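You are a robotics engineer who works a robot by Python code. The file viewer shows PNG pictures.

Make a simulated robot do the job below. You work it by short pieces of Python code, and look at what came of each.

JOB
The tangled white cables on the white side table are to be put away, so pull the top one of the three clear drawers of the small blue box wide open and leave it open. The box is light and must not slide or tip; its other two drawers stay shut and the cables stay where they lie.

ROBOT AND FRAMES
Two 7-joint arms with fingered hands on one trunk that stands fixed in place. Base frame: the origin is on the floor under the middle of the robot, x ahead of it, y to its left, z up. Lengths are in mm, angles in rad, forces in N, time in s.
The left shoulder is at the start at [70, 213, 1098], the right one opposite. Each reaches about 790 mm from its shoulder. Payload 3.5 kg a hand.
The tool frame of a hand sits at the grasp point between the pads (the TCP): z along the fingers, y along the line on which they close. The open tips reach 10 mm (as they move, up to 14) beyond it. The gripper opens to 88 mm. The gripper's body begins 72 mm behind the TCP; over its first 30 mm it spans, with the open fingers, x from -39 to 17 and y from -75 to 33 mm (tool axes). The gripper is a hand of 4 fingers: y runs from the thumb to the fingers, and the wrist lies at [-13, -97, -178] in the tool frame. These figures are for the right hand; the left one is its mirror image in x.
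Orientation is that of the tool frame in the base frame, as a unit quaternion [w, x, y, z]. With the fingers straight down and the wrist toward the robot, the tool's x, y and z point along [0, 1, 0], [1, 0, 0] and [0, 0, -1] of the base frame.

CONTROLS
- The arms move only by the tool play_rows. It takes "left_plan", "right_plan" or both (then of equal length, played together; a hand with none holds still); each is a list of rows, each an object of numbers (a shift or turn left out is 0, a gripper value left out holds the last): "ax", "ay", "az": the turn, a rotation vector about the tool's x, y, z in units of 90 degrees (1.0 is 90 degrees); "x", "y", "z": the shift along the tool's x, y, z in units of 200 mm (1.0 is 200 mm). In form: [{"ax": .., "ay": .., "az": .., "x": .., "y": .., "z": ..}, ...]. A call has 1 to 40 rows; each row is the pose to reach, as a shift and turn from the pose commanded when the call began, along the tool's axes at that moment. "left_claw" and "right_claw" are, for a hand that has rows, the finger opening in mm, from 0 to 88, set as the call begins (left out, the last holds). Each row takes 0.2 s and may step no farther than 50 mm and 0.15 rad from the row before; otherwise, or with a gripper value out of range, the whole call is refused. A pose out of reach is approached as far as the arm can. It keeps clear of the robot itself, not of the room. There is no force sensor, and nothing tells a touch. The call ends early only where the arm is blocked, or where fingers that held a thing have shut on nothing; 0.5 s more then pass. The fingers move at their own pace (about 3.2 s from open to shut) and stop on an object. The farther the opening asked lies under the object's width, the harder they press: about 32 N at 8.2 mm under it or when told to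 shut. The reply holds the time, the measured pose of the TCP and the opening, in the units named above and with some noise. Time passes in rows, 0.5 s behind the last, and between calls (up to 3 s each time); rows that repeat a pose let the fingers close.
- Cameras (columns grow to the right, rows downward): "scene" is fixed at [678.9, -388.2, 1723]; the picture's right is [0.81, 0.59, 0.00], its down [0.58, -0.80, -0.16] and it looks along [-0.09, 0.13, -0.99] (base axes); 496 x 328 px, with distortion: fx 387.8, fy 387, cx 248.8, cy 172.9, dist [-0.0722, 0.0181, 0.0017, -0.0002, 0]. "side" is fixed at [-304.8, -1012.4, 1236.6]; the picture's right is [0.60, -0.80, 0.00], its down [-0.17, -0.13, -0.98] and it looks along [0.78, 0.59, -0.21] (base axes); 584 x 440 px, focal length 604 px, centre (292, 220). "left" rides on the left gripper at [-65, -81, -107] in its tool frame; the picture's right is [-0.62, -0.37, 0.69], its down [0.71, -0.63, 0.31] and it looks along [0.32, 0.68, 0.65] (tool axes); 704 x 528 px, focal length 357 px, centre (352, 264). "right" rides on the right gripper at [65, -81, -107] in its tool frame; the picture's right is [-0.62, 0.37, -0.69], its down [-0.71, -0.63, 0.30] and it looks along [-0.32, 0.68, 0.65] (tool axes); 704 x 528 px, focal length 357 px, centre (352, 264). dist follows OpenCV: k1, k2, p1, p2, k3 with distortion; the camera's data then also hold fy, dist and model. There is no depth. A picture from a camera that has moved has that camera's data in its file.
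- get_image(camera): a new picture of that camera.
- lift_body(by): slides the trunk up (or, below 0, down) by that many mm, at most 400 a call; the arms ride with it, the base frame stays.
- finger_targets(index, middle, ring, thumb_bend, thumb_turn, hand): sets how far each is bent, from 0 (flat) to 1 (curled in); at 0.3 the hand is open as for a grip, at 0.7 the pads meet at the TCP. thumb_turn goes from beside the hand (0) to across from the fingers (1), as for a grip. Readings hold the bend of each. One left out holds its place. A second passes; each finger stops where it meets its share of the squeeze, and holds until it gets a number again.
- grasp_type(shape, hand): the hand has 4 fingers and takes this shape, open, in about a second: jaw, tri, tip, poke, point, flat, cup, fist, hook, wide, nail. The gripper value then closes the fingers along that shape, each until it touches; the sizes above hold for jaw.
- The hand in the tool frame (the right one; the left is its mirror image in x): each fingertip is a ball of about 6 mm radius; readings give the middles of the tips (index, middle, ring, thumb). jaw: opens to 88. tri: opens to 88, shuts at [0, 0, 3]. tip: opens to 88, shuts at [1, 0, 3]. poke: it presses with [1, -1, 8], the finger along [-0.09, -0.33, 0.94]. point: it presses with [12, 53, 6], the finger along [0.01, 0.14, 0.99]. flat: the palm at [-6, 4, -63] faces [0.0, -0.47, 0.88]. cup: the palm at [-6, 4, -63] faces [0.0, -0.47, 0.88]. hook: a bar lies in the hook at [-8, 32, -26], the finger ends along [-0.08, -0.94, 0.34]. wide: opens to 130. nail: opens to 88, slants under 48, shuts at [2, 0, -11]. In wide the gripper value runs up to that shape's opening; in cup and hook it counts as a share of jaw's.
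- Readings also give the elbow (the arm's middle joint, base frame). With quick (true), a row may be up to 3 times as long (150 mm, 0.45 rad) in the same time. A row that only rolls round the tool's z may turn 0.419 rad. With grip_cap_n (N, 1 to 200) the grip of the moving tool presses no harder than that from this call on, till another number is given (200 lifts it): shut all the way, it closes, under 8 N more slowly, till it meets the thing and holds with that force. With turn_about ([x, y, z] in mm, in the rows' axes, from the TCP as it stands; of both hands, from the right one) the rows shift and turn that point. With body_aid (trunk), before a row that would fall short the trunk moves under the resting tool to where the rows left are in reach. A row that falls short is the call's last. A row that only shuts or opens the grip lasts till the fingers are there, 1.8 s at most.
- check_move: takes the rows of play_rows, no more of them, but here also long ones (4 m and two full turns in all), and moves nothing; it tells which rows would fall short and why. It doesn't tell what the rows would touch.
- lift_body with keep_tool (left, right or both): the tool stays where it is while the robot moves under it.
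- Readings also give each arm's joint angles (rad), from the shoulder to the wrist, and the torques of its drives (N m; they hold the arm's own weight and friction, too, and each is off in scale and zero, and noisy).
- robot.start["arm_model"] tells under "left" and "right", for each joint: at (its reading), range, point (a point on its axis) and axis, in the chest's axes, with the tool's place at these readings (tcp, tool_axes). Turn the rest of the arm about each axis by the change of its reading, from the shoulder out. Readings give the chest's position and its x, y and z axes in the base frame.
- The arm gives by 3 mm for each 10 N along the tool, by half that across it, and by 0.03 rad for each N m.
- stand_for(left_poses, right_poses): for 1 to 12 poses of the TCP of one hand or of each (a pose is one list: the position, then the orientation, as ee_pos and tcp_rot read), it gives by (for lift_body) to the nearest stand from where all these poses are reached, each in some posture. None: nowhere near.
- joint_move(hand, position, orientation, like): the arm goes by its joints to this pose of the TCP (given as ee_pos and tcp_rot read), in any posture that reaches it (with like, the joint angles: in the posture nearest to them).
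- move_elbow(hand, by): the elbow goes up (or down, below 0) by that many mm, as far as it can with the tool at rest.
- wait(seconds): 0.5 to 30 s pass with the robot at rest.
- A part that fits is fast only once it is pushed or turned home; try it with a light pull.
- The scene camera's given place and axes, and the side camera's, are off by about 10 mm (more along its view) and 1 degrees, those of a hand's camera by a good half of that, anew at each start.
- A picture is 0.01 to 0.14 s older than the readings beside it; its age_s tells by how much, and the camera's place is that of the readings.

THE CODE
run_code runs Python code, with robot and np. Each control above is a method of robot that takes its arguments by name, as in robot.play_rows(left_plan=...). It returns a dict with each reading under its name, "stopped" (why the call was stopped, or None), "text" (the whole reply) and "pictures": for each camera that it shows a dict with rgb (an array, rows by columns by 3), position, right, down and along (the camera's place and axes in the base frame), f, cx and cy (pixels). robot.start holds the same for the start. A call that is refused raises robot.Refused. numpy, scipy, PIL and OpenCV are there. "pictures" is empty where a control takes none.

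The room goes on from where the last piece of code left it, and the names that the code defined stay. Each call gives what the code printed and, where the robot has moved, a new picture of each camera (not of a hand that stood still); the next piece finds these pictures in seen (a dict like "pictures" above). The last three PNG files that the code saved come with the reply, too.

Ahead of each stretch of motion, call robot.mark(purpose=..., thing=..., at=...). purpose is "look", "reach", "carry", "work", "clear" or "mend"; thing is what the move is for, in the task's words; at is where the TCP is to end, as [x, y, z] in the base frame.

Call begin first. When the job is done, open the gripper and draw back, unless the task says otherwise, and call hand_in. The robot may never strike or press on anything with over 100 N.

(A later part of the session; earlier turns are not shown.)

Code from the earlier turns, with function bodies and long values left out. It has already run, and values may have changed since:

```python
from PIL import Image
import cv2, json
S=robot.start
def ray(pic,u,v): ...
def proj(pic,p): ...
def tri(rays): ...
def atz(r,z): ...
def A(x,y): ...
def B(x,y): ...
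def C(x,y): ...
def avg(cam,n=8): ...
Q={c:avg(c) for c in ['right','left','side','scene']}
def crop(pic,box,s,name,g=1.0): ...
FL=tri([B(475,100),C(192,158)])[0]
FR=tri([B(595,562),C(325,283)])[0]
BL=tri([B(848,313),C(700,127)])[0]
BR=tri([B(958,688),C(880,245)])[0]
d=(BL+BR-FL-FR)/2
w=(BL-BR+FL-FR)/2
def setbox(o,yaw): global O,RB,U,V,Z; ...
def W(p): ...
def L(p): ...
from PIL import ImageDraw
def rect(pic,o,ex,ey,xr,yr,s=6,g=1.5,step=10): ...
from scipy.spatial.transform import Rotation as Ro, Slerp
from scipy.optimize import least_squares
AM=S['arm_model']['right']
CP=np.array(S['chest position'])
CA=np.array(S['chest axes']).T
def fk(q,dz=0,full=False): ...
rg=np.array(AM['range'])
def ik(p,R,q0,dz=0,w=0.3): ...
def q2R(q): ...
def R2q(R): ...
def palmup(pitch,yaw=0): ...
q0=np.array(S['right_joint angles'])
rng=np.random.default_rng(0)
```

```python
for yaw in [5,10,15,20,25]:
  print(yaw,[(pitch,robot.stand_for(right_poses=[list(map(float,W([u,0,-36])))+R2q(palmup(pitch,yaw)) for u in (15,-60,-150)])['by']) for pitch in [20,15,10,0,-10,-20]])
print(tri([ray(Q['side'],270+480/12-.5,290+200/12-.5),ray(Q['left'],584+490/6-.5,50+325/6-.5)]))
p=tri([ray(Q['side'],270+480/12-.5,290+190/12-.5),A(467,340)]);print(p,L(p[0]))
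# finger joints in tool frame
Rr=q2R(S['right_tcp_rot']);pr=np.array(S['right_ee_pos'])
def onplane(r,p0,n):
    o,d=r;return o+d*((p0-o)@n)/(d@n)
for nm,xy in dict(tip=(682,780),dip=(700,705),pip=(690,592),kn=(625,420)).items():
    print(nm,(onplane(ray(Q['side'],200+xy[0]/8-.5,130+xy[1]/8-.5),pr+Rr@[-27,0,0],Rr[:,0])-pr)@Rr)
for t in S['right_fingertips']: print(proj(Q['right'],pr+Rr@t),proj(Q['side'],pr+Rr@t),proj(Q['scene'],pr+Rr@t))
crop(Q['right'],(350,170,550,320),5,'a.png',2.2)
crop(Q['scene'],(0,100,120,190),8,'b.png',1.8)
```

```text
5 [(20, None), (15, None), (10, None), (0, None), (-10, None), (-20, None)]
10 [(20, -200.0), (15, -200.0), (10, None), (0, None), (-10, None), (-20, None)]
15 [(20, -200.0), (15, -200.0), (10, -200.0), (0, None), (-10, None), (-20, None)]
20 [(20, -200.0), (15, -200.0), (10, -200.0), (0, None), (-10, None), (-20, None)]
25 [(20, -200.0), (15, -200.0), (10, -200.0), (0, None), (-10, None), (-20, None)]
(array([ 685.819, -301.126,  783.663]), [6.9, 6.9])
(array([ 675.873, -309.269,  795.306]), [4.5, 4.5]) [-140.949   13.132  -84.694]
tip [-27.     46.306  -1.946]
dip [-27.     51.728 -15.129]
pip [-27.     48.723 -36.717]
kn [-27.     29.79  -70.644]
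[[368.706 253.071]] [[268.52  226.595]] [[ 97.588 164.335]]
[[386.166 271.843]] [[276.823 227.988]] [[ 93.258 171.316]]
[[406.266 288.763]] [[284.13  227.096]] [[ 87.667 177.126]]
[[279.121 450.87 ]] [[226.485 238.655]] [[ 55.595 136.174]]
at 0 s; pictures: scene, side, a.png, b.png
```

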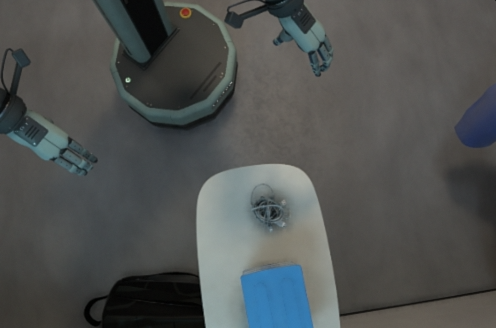

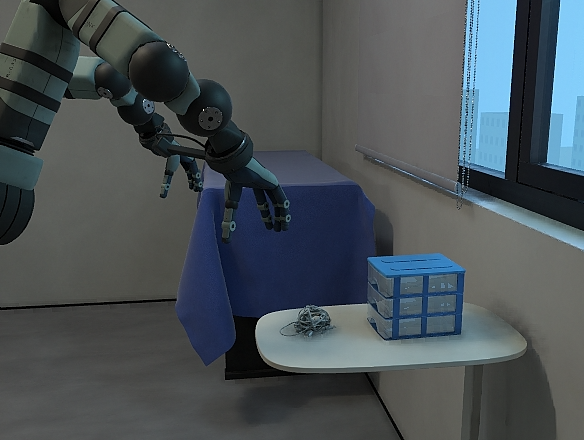

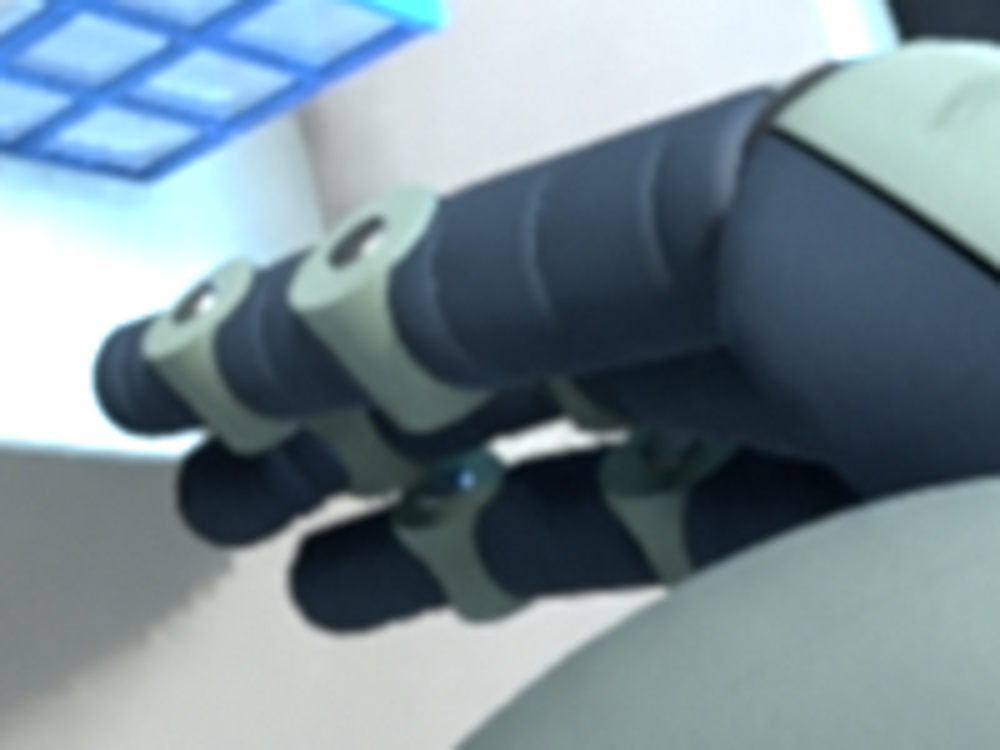

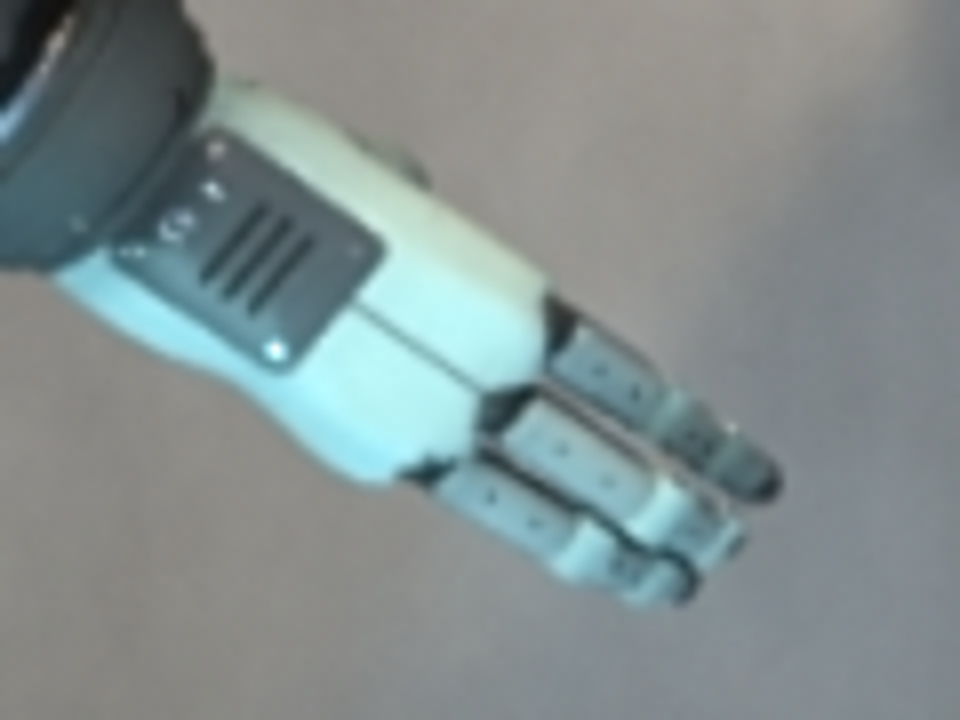

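```python
def overlay(pic,box,s,name,pts=[],rad=6,g=1.6,lines=[]):
    a=np.clip(pic['rgb'].astype(float)*g,0,255)
    im=Image.fromarray(a.astype(np.uint8)).crop(box)
    im=im.resize((im.width*s,im.height*s),Image.BICUBIC);dr=ImageDraw.Draw(im)
    for p in pts:
        u,v=(proj(pic,p)[0]+.5-box[:2])*s;r=rad*pic['f']/((p-pic['position'])@pic['along'])*s
        dr.ellipse([u-r,v-r,u+r,v+r],outline='red')
    for l in lines:
        uv=(proj(pic,np.array(l))+.5-box[:2])*s
        dr.line([tuple(x) for x in uv],fill='yellow')
    im.save(name)
overlay(Q['right'],(230,170,560,528),3,'a.png',[pr+Rr@t for t in S['right_fingertips']],g=2)
Rl=q2R(S['left_tcp_rot']);pl=np.array(S['left_ee_pos'])
overlay(Q['left'],(144,170,474,528),3,'b.png',[pl+Rl@t for t in S['left_fingertips']],g=2)
overlay(Q['side'],(140,130,310,250),6,'c.png',[pl+Rl@t for t in S['left_fingertips']]+[pr+Rr@t for t in S['right_fingertips']],g=2)
```

```text
at 0 s; pictures: a.png, b.png, c.png
```

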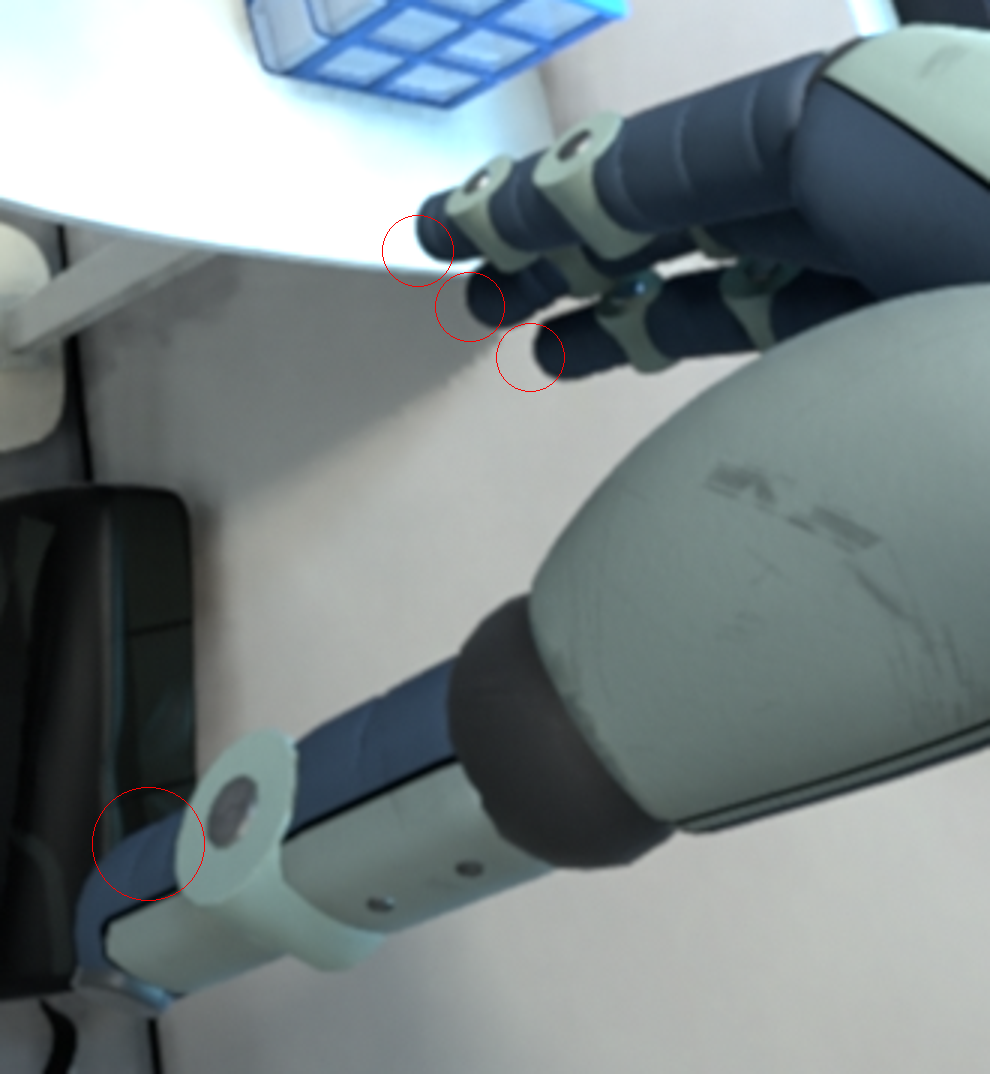

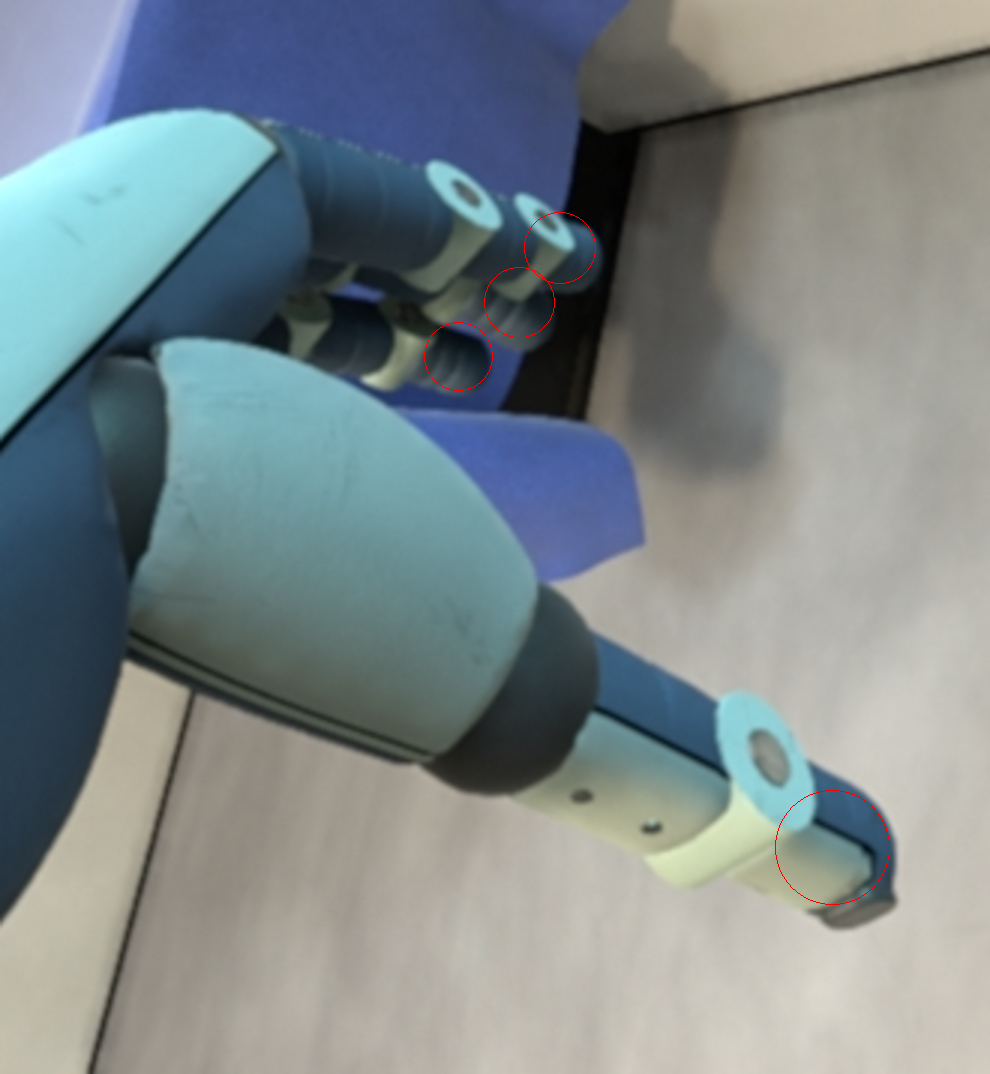

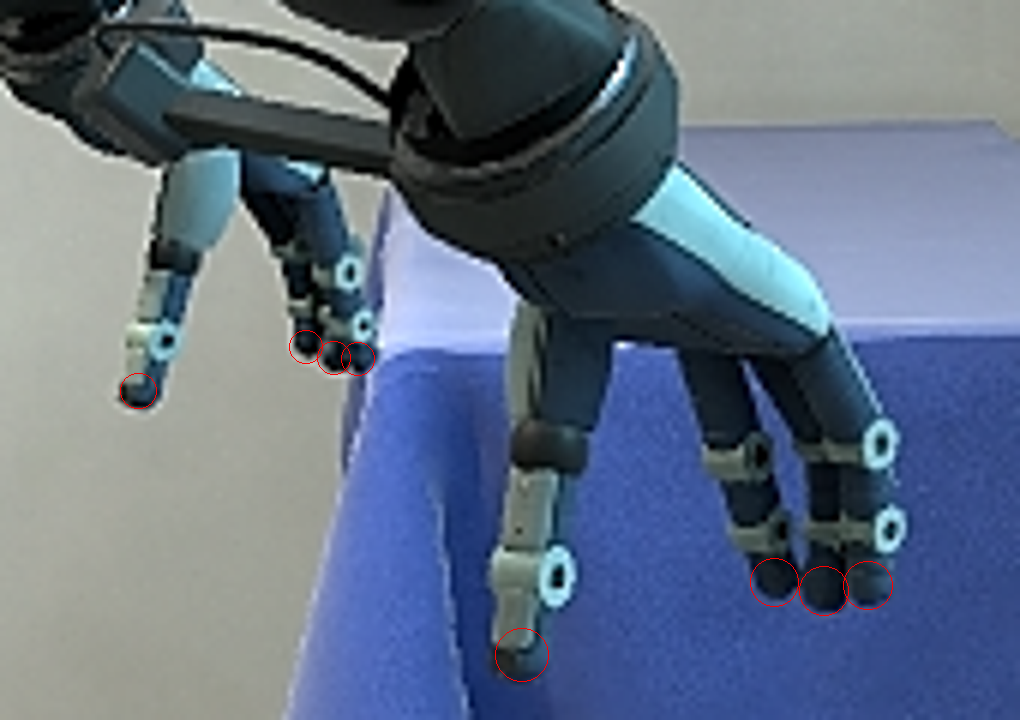

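```python
def tcp_for(pl_,R,tip): return W(pl_)-R@np.array(tip,float)
tipN=[3,30,-8]
for yaw in [10,15,20,25]:
  print(yaw,[(pitch,[robot.stand_for(right_poses=[list(map(float,tcp_for([u,0,-36],palmup(pitch,yaw),tipN)))+R2q(palmup(pitch,yaw))])['by'] for u in (25,15,5,-170)]) for pitch in [15,10,5,0]])
def rows_from(p0,R0,poses):
    out=[]
    for p,R in poses:
        d=R0.T@(p-p0)/200;a=Ro.from_matrix(R0.T@R).as_rotvec()/(np.pi/2)
        out.append(dict(x=float(d[0]),y=float(d[1]),z=float(d[2]),ax=float(a[0]),ay=float(a[1]),az=float(a[2])))
    return out
def line(p0,R0,p1,R1,n,ease=True):
    sl=Slerp([0,1],Ro.from_matrix([R0,R1]));o=[]
    for i in range(1,n+1):
        t=i/n
        if ease: t=min(1,0.3*t+0.7*(3*t*t-2*t**3))
        o.append((p0+(p1-p0)*t,sl(t).as_matrix()))
    return o
R1=palmup(10,17);p1=tcp_for([-85,-25,160],R1,tipN)
print(p1,np.linalg.norm(Ro.from_matrix(Rr.T@R1).as_rotvec()),Ro.from_matrix(Rr.T@R1).as_rotvec())
path=line(pr,Rr,p1,R1,28)
q=q0.copy()
for p,R in path[1::2]:
    q,e=ik(p,R,q);print(q,round(e,1),fk(q,0,True)[2][3])
print(robot.check_move(right_plan=rows_from(pr,Rr,path))['text'])
```

```text
10 [(15, [None, None, -100.0, 0.0]), (10, [None, None, -200.0, 0.0]), (5, [None, None, None, 0.0]), (0, [None, None, None, 0.0])]
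15 [(15, [None, -100.0, -100.0, 0.0]), (10, [None, None, -100.0, 0.0]), (5, [None, None, None, 0.0]), (0, [None, None, None, 0.0])]
20 [(15, [-200.0, -100.0, -100.0, 0.0]), (10, [None, -100.0, -100.0, 0.0]), (5, [None, None, -100.0, 0.0]), (0, [None, None, None, 0.0])]
25 [(15, [-100.0, -100.0, -100.0, 0.0]), (10, [None, -100.0, -100.0, 0.0]), (5, [None, None, -100.0, 0.0]), (0, [None, None, None, 0.0])]
[ 694.499 -373.788 1070.933] 2.8513094378089012 [ 0.499 -2.152 -1.803]
[ 2.695  0.005 -1.394  2.118 -1.14  -0.32  -0.669] 0.0 [ 202.656 -242.41  1362.068]
[ 2.649 -0.063 -1.356  2.102 -1.124 -0.286 -0.718] 0.0 [ 216.321 -222.164 1356.332]
[ 2.591 -0.149 -1.315  2.078 -1.1   -0.243 -0.781] 0.0 [ 231.809 -196.237 1346.609]
[ 2.525 -0.247 -1.278  2.043 -1.067 -0.196 -0.857] 0.0 [ 246.908 -167.123 1332.327]
[ 2.453 -0.347 -1.25   1.999 -1.022 -0.146 -0.947] 0.0 [ 260.097 -137.815 1313.769]
[ 2.54  -0.371 -1.006  1.97  -0.743 -0.152 -1.127] 0.0 [ 244.188 -128.141 1323.37 ]
[ 2.571 -0.371 -0.814  1.927 -0.511 -0.133 -1.326] 0.0 [ 240.013 -124.973 1325.328]
[ 2.551 -0.371 -0.692  1.875 -0.345 -0.093 -1.529] 0.0 [ 245.951 -122.594 1319.828]
[ 2.505 -0.371 -0.624  1.816 -0.231 -0.041 -1.733] 0.0 [ 256.694 -121.138 1310.273]
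[ 2.445 -0.371 -0.6    1.754 -0.165  0.015 -1.927] 0.0 [ 269.215 -120.592 1298.353]
[ 2.381 -0.371 -0.609  1.69  -0.141  0.067 -2.101] 0.0 [ 281.589 -120.805 1285.378]
[ 2.319 -0.371 -0.642  1.628 -0.148  0.109 -2.245] 0.0 [ 292.581 -121.519 1272.584]
[ 2.269 -0.368 -0.678  1.575 -0.166  0.139 -2.354] 0.0 [ 301.092 -123.247 1262.13 ]
[ 2.237 -0.362 -0.702  1.537 -0.18   0.155 -2.425] 0.0 [ 306.417 -125.311 1255.54 ]
right hand would fall short: row 11 (row 11: the arm would meet the robot's body; short by 15.0 mm and 0.122 rad; another posture of the arm reaches the last pose; with body_aid the robot looks for a place from which the rows are in reach)
right fingertips at the last pose, as now bent (base frame): [[701.0, -382.0, 1024.0], [708.0, -370.0, 1023.0], [711.0, -356.0, 1023.0], [687.0, -369.0, 1121.0]]
at 0 s; pictures: scene, side
```

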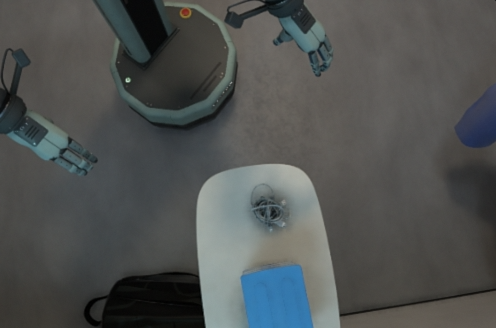

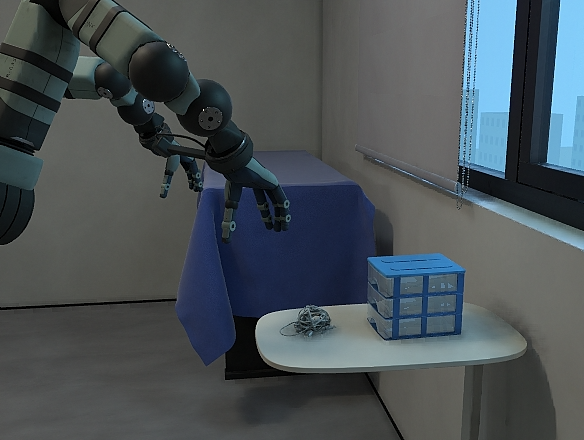

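```python
R1=palmup(15,20);tipN=[3,36,-4]
p1=tcp_for([-85,-25,-26+150],R1,tipN);print(p1)
for q3 in [-1.4,-1.1,-0.8]:
    q,e=ik(p1,R1,np.array([1.4,0.1,q3,1.2,0,0,-3.0-q3]))
    print(q3,q,e,fk(q,-150,True)[2][[3,5]])
    for u in [12,-60,-135]:
        q_,e=ik(tcp_for([u,0,-36],R1,tipN),R1,q,-150);print('   ',u,q_,round(e,1),fk(q_,-150,True)[2][[3,5]].ravel())
q1,e=ik(p1,R1,np.array([1.4,0.1,-1.1,1.2,0,0,-1.9]))
for t in np.linspace(0,1,8): print(fk(q0+(q1-q0)*t)[0])
```

```text
[ 686.937 -370.422 1039.809]
-1.4 [ 2.177 -0.371 -0.661  1.632 -0.088  0.39  -2.414] 0.0010944673630654553 [[ 314.993 -121.917 1089.749]
 [ 510.697 -281.898  937.389]]
    12 [ 1.931 -0.104 -0.71   1.027 -0.1    0.134 -2.446] 0.0 [ 354.912 -200.509 1031.968  598.687 -329.768  927.39 ]
    -60 [ 2.086 -0.319 -0.659  1.442 -0.049  0.3   -2.397] 0.0 [ 330.62  -136.89  1069.232  546.029 -280.664  927.388]
    -135 [ 2.307 -0.371 -0.358  1.751  0.161  0.403 -2.444] 0.0 [ 295.326 -114.842 1115.302  491.179 -229.514  927.39 ]
-1.1 [ 2.177 -0.371 -0.661  1.632 -0.088  0.39  -2.414] 0.0008699562953643796 [[ 314.993 -121.917 1089.749]
 [ 510.697 -281.898  937.389]]
    12 [ 1.931 -0.104 -0.71   1.027 -0.1    0.134 -2.446] 0.0 [ 354.912 -200.509 1031.968  598.687 -329.768  927.39 ]
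    -60 [ 2.086 -0.319 -0.659  1.442 -0.049  0.3   -2.397] 0.0 [ 330.62  -136.89  1069.232  546.029 -280.664  927.388]
    -135 [ 2.307 -0.371 -0.358  1.751  0.161  0.403 -2.444] 0.0 [ 295.326 -114.842 1115.302  491.179 -229.514  927.39 ]
-0.8 [ 2.231 -0.296 -0.541  1.633 -0.015  0.387 -2.505] 0.0036835926964522824 [[ 312.274 -140.575 1104.38 ]
 [ 510.699 -281.895  937.395]]
    12 [ 1.965 -0.06  -0.595  1.029 -0.046  0.129 -2.552] 0.0 [ 352.803 -210.826 1039.6    598.689 -329.768  927.395]
    -60 [ 2.133 -0.253 -0.54   1.442  0.017  0.299 -2.494] 0.0 [ 328.799 -153.113 1081.56   546.031 -280.664  927.392]
    -135 [ 2.307 -0.371 -0.358  1.751  0.161  0.403 -2.444] 0.0 [ 295.326 -114.842 1115.302  491.179 -229.514  927.39 ]
[ 330.934 -450.885 1040.5  ]
[ 363.396 -484.774 1035.016]
[ 405.92  -510.259 1037.3  ]
[ 458.426 -521.683 1044.075]
[ 518.269 -514.522 1051.14 ]
[ 580.511 -486.351 1054.438]
[ 638.85  -437.381 1051.051]
[ 686.938 -370.422 1039.808]
at 0 s; pictures: none, as the robot has not moved
```

```python
for seed in [[2.2,0,-0.15,1.6,0.3,0.3,-2.75],[2.0,0.5,0.6,1.6,0.6,0.3,2.8],[1.7,0.8,1.2,1.6,0.6,0.3,2.2]]:
    q,e=ik(p1,R1,np.array(seed))
    print(q,e,fk(q,-150,True)[2][[3,5]].ravel())
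    q_=q
    for u in [12,-60,-135,-180]:
        q_,e=ik(tcp_for([u,0,-36],R1,tipN),R1,q_,-150);print('   ',u,q_,round(e,1),fk(q_,-150,True)[2][[3,5]].ravel())
    path=[fk(q0+(q-q0)*t) for t in np.linspace(0,1,15)[1:]]
    print(np.array([p for p,R in path])[::2].round())
    path+=[(tcp_for([u,0,-36+150],R1,tipN),R1) for u in [-50,0,20,-20,-60,-100,-135,-180]]
    print(robot.check_move(right_plan=rows_from(pr,Rr,path))['text'])
```

```text
[ 2.341 -0.014 -0.18   1.628  0.227  0.41  -2.81 ] 0.00016124360151061984 [ 302.412 -213.578 1133.249  510.703 -281.901  937.406]
    12 [ 2.036  0.103 -0.229  1.025  0.13   0.14  -2.897] 0.0 [ 345.078 -249.286 1054.54   598.694 -329.773  927.41 ]
    -60 [ 2.227 -0.008 -0.175  1.435  0.232  0.329 -2.814] 0.0 [ 321.878 -215.097 1105.805  546.037 -280.667  927.407]
    -135 [ 2.368 -0.124 -0.078  1.742  0.375  0.444 -2.665] 0.0 [ 296.039 -178.389 1137.902  491.183 -229.515  927.4  ]
    -180 [ 2.439 -0.201 -0.001  1.891  0.477  0.478 -2.54 ] 0.0 [ 279.559 -153.717 1150.3    458.27  -198.824  927.394]
[[ 349. -466. 1029.]
 [ 393. -492. 1013.]
 [ 445. -507. 1005.]
 [ 505. -505. 1005.]
 [ 566. -486. 1010.]
 [ 622. -449. 1020.]
 [ 668. -399. 1033.]]
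right hand would fall short: row 22 (row 22: the arm would meet the robot's body; short by 40.0 mm and 0.0 rad; another posture of the arm reaches the last pose; with body_aid the robot looks for a place from which the rows are in reach)
right fingertips at the last pose, as now bent (base frame): [[645.0, -296.0, 984.0], [652.0, -284.0, 983.0], [655.0, -270.0, 982.0], [623.0, -281.0, 1079.0]]
[2.231 0.612 0.607 1.589 0.666 0.623 2.812] 0.003721361579211251 [ 283.6   -368.53  1083.429  510.705 -281.922  937.433]
    12 [1.978 0.472 0.578 0.986 0.434 0.309 2.649] 0.0 [ 328.247 -332.746 1032.854  598.695 -329.797  927.435]
    -60 [2.133 0.526 0.603 1.396 0.596 0.545 2.786] 0.0 [ 306.329 -346.473 1068.561  546.039 -280.688  927.432]
    -135 [2.166 0.567 0.768 1.687 0.891 0.736 2.972] 0.0 [ 297.44  -354.021 1076.721  491.188 -229.531  927.426]
    -180 [1.85  0.7   1.353 1.788 1.329 0.98  2.972] 0.0 [ 306.896 -381.138 1009.302  458.277 -198.845  927.426]
[[ 360. -450. 1014.]
 [ 424. -437.  967.]
 [ 494. -414.  933.]
 [ 564. -385.  921.]
 [ 624. -360.  934.]
 [ 667. -349.  969.]
 [ 686. -358. 1016.]]
right hand would fall short: row 14, 15, 16, 17, 18, 19, 20, 21, 22 (row 14: the arm would meet the other arm; short by 6.0 mm and 1.396 rad; another posture of the arm reaches the last pose; with body_aid the robot looks for a place from which the rows are in reach)
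right fingertips at the last pose, as now bent (base frame): [[645.0, -296.0, 984.0], [652.0, -284.0, 983.0], [655.0, -270.0, 982.0], [623.0, -281.0, 1079.0]]
[1.878 0.857 1.253 1.568 0.808 0.819 2.413] 0.0005036509082151352 [ 277.398 -417.637 1004.412  510.702 -281.938  937.439]
    12 [1.771 0.646 1.187 0.967 0.517 0.497 2.163] 0.0 [ 319.611 -368.836  987.726  598.688 -329.82   927.442]
    -60 [1.831 0.759 1.23  1.379 0.697 0.753 2.337] 0.0 [ 298.258 -395.843  998.854  546.035 -280.707  927.44 ]
    -135 [1.845 0.764 1.312 1.663 1.03  0.931 2.657] 0.0 [ 296.472 -396.516 1004.127  491.187 -229.544  927.435]
    -180 [1.849 0.7   1.353 1.788 1.329 0.98  2.972] 0.0 [ 306.9   -381.138 1009.288  458.277 -198.842  927.426]
[[ 366. -441.  999.]
 [ 437. -402.  924.]
 [ 508. -342.  874.]
 [ 577. -282.  861.]
 [ 638. -247.  890.]
 [ 682. -259.  948.]
 [ 695. -323. 1012.]]
right hand would fall short: row 14, 15, 16, 17, 18, 19, 20, 21, 22 (row 14: the arm would meet the other arm; short by 13.0 mm and 1.379 rad; another posture of the arm reaches the last pose; with body_aid the robot looks for a place from which the rows are in reach)
right fingertips at the last pose, as now bent (base frame): [[645.0, -296.0, 984.0], [652.0, -284.0, 983.0], [655.0, -270.0, 982.0], [623.0, -281.0, 1079.0]]
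at 0 s; pictures: scene, side
```

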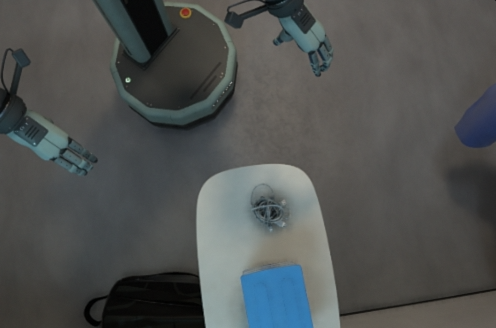

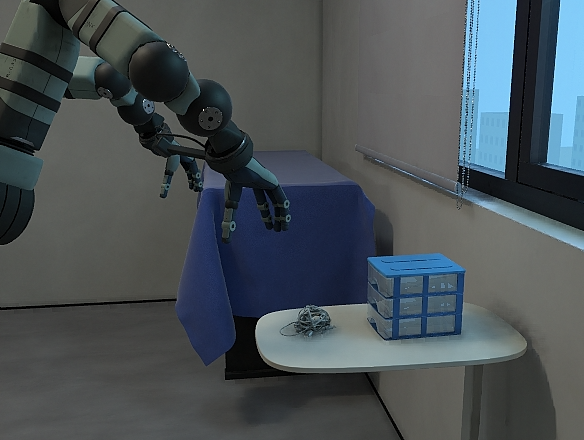

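```python
for yaw in [20,25]:
    R1=palmup(15,yaw)
    p1=tcp_for([-85,-30,-26+150],R1,tipN)
    q,e=ik(p1,R1,np.array([2.2,0,-0.15,1.6,0.3,0.3,-2.75]))
    path=[fk(q0+(q-q0)*t) for t in np.linspace(0,1,23)[1:]]
    path+=[(tcp_for([u,0,-36+150],R1,tipN),R1) for u in [-50,0,25,-20,-60,-100,-125,-140,-150]]
    path+=[(tcp_for(l,R1,tipN),R1) for l in [[-165,-8,-44+150],[-185,-40,-30+150],[-220,-100,40+150]]]
    print(yaw,len(path),robot.check_move(right_plan=rows_from(pr,Rr,path))['text'])
```

```text
20 34 right hand would fall short: row 20, 31 (row 20: the arm would meet the robot's body; short by 9.0 mm and 0.052 rad; another posture of the arm reaches the last pose; with body_aid the robot looks for a place from which the rows are in reach)
right fingertips at the last pose, as now bent (base frame): [[548.0, -342.0, 1060.0], [554.0, -330.0, 1059.0], [557.0, -316.0, 1058.0], [525.0, -327.0, 1155.0]]
25 34 every row is in reach
right fingertips at the last pose, as now bent (base frame): [[548.0, -341.0, 1060.0], [553.0, -328.0, 1059.0], [555.0, -314.0, 1058.0], [524.0, -328.0, 1155.0]]
at 0 s; pictures: scene, side
```

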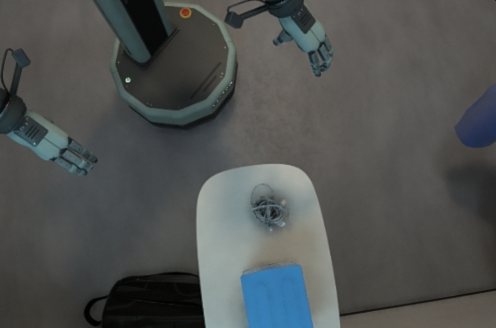

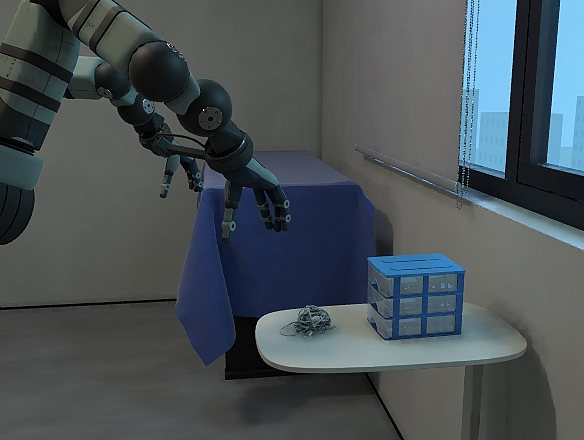

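```python
R1=palmup(15,25)
p1=tcp_for([-95,-35,-16+150],R1,tipN)
q1,e=ik(p1,R1,np.array([2.3,0.05,-0.1,1.6,0.3,0.3,-2.8]));print(q1)
for u in [20,-60,-140]: print(ik(tcp_for([u,0,-36],R1,tipN),R1,q1,-150))
robot.mark(purpose='reach',thing='top drawer of the blue box',at=[float(x) for x in tcp_for([8,0,-36],R1,tipN)])
r=robot.grasp_type(shape='nail',hand='right');print(r['right_fingertips'],r['right_bend'])
r0n=r;Q0n={c:avg(c,4) for c in ['right','side']}
r=robot.joint_move(hand='right',position=[float(x) for x in p1],orientation=R2q(R1),like=[float(x) for x in q1])
print(r['text'])
r1=r;Q1={c:avg(c,6) for c in ['right','side','scene']}
```

```text
[ 2.425  0.06  -0.194  1.724  0.099  0.471 -2.972]
(array([ 2.031,  0.156, -0.253,  0.999, -0.002,  0.151, -2.972]), np.float64(0.0009025635828084415))
(array([ 2.255,  0.065, -0.167,  1.468,  0.122,  0.38 , -2.954]), np.float64(0.00022629156135388898))
(array([ 2.404, -0.051, -0.073,  1.797,  0.276,  0.524, -2.806]), np.float64(0.00035296785185869387))
[[0.6, 48.0, 2.1], [-7.4, -3.8, -34.3], [-20.9, -5.6, -44.4], [-0.1, -49.6, 1.0]] [0.31, 0.9, 0.93, 0.33, 0.97]
clock: 4.4
left_ee_pos: [559.1, -62.0, 1029.1]
left_tcp_rot: [-0.001, 0.707, 0.707, 0.0]
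left_grip_width: 87.7
left_shape: jaw
left_bend: [0.3, 0.3, 0.3, 0.3, 0.97]
left_fingertips: [[-4.3, 49.5, 1.9], [8.3, 49.5, 2.7], [23.0, 49.9, 0.2], [0.3, -49.6, 0.9]]
left_joint angles: [2.26, -0.14, 1.168, 1.244, 1.196, -0.168, -0.164]
left_joint torques: [12.95, 4.74, 3.42, -3.94, -0.2, 0.46, -0.09]
left_elbow: [299.3, 144.4, 1272.6]
right_ee_pos: [672.4, -371.3, 1050.8]
right_tcp_rot: [-0.466, 0.358, -0.494, 0.641]
right_grip_width: 88.2
right_shape: nail
right_bend: [0.31, 0.93, 0.95, 0.3, 0.97]
right_fingertips: [[0.6, 48.0, 2.1], [-7.7, -2.7, -39.6], [-21.3, -5.9, -46.2], [-0.1, -49.6, 1.0]]
right_joint angles: [2.416, -0.051, -0.305, 1.742, 0.016, 0.466, -2.868]
right_joint torques: [13.06, -1.65, -1.7, -4.06, 0.44, 0.5, -0.1]
right_elbow: [285.7, -207.5, 1303.6]
trunk travel left (down, up): [-661.0, 179.0]
chest position: [4.5, -1.8, 1098.0]
chest axes: [[1.0, 0.0, -0.0035], [0.0, 1.0, 0.001], [0.0035, -0.001, 1.0]]
at 4 s; pictures: scene, right, side
```

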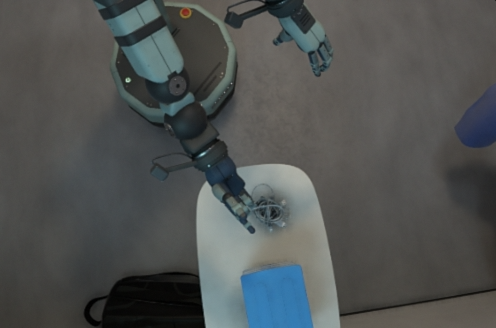

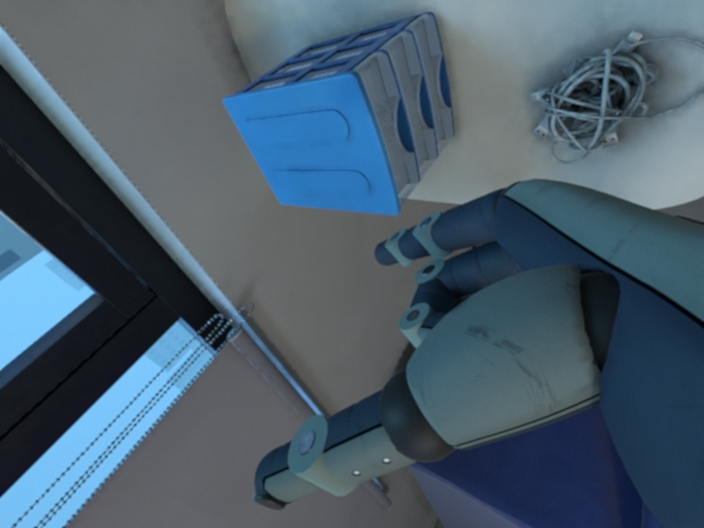

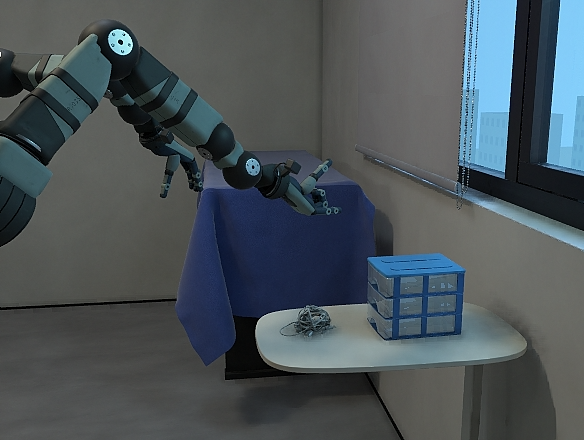

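```python
r=robot.lift_body(by=-150);print(r['stopped'],r['right_ee_pos'],r['right_tcp_rot'],r['chest position'])
r2=r;Q2={c:avg(c,6) for c in ['right','side','scene']}
cp,cR=np.array(r['right_ee_pos']),q2R(r['right_tcp_rot'])
print(p1-[0,0,150],R2q(R1))
def show(r):
    p,R=np.array(r['right_ee_pos']),q2R(r['right_tcp_rot'])
    print(r['stopped'],'t',r['clock'],'tcp',p,'err',p-cp,Ro.from_matrix(R@cR.T).as_rotvec(),'tip',r['right_fingertips'][0],'tipL',L(p+R@r['right_fingertips'][0]),'w',r['right_grip_width'],r['right_bend'],'\n q',r['right_joint angles'],'tau',r['right_joint torques'],r['chest position'])
def play(path,**kw):
    global cp,cR
    r=robot.play_rows(right_plan=rows_from(cp,cR,path),**kw)
    cp,cR=path[-1];show(r);return r
r3=play(line(cp,cR,tcp_for([-60,-22,-28],R1,tipN),R1,5),right_claw=62)
Q3={c:avg(c,6) for c in ['right','side','scene']}
print(r3['right_fingertips'])
crop(Q3['right'],(200,100,500,380),4,'a.png',1.8)
crop(Q3['side'],(280,210,420,345),8,'b.png',1.8)
```

```text
None [671.7, -371.6, 900.2] [-0.466, 0.357, -0.494, 0.641] [3.0, 0.1, 947.5]
[ 672.392 -371.269  899.809] [-0.4663213932801599, 0.35782099013581736, -0.49249834158803313, 0.64183633483974]
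None t 8.3 tcp [ 706.8 -385.6  887.2] err [-0.055  0.031 -0.609] [-0.003 -0.003  0.001] tip [-0.2, 36.1, -2.7] tipL [-60.12  -18.573 -28.346] w 63.8 [0.45, 0.93, 0.95, 0.38, 1.0] 
 q [2.26, -0.094, -0.431, 1.553, -0.059, 0.414, -2.772] tau [14.24, -0.84, -2.57, -3.75, 0.59, 0.61, -0.11] [3.4, -0.1, 947.7]
[[-0.2, 36.1, -2.7], [-7.8, -3.1, -40.1], [-21.3, -5.9, -46.2], [1.2, -38.8, -0.7]]
at 8 s; pictures: scene, right, left, side, a.png, b.png
```

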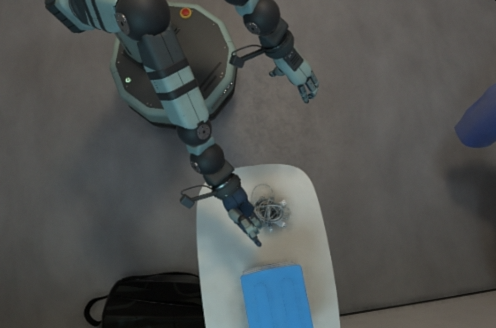

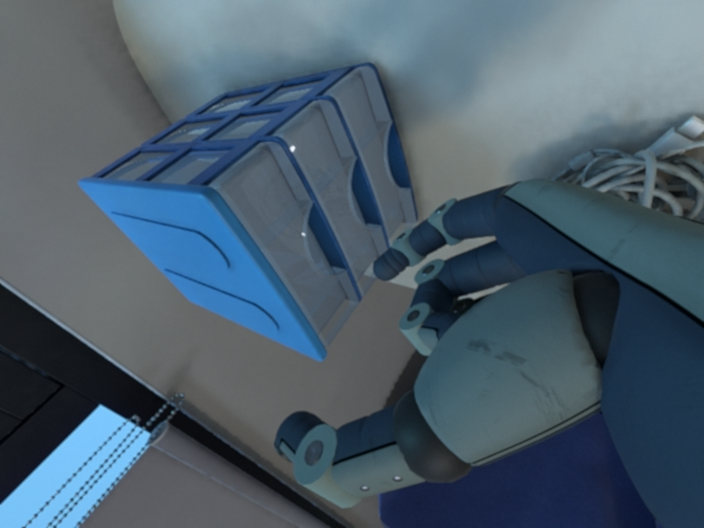

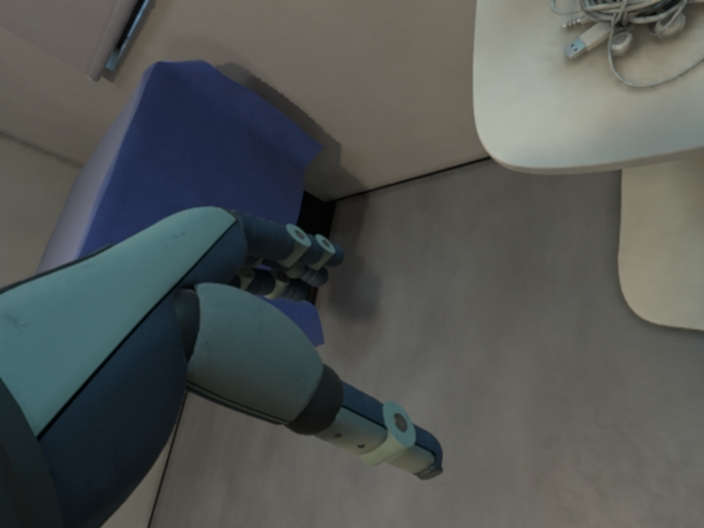

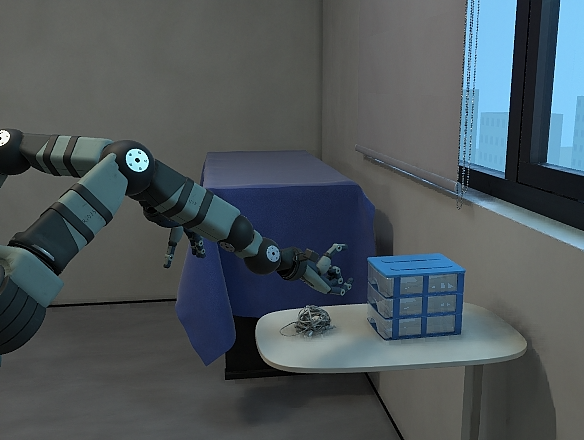

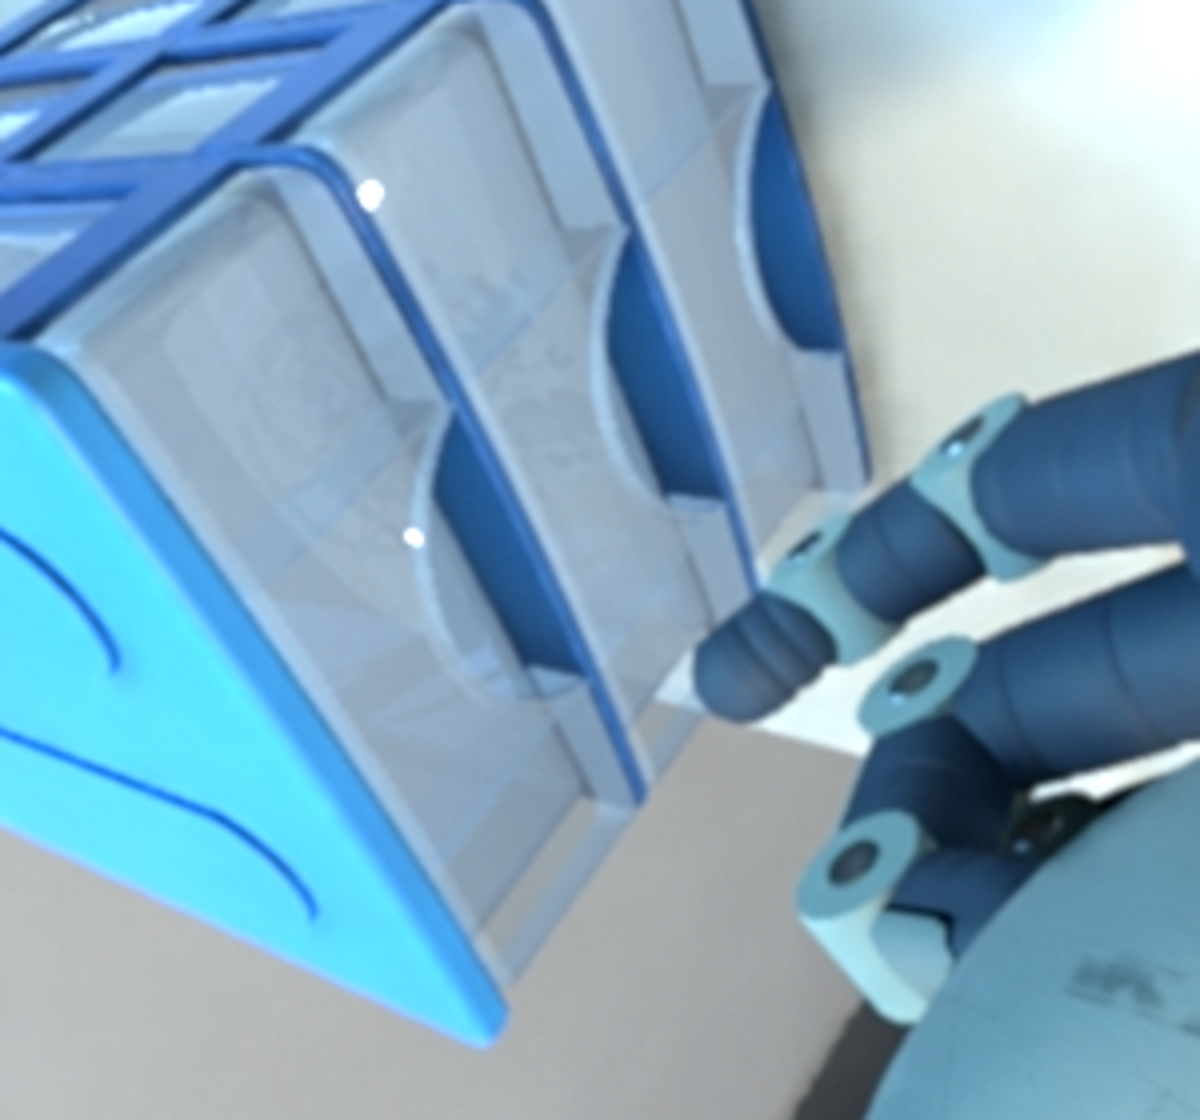

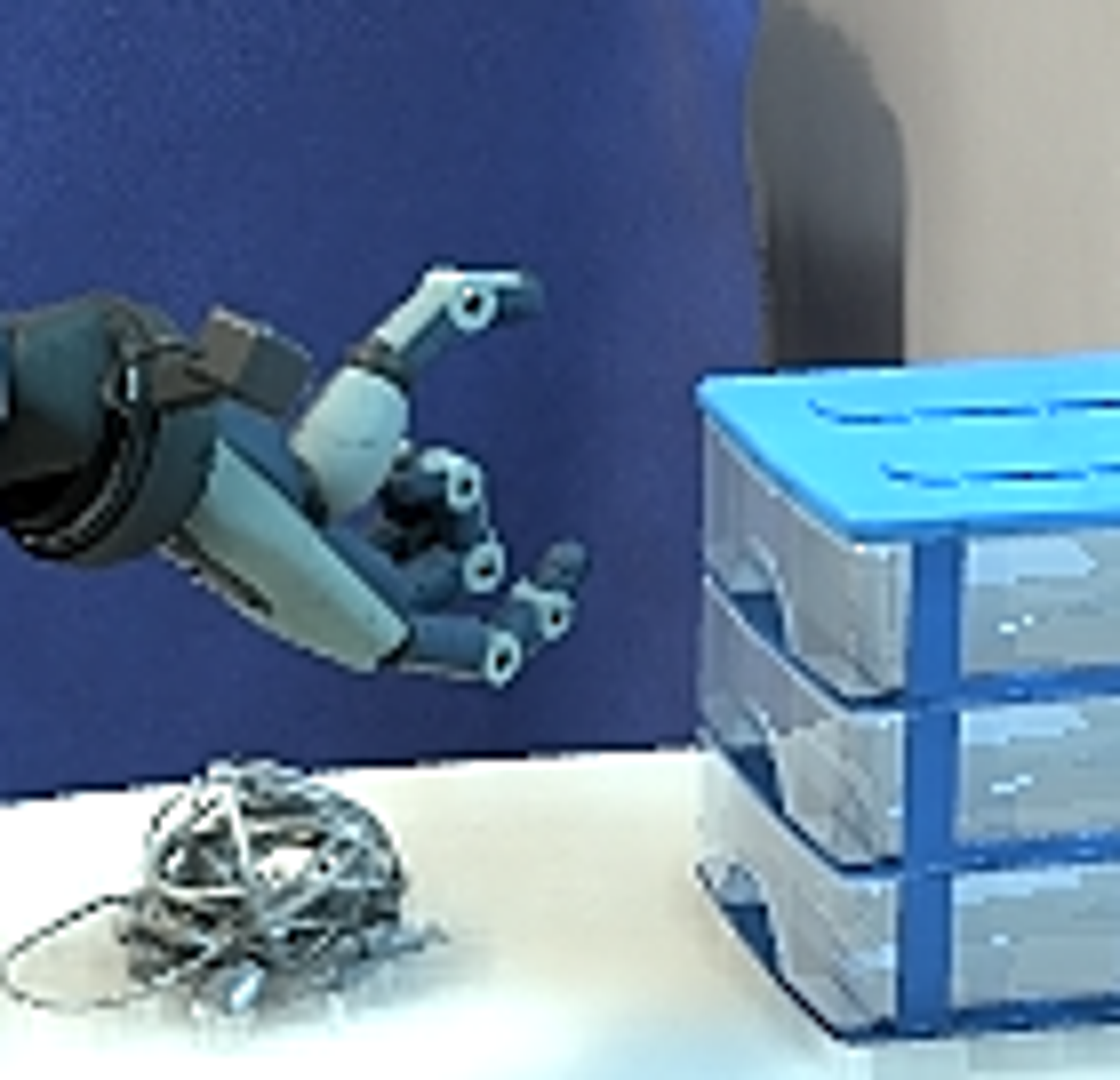

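```python
crop(Q1['right'],(215,0,465,225),5,'a.png',1.7)
crop(Q2['right'],(90,50,440,370),4,'b.png',1.7)
crop(Q3['right'],(70,50,430,370),4,'c.png',1.7)
```

```text
at 8 s; pictures: a.png, b.png, c.png
```

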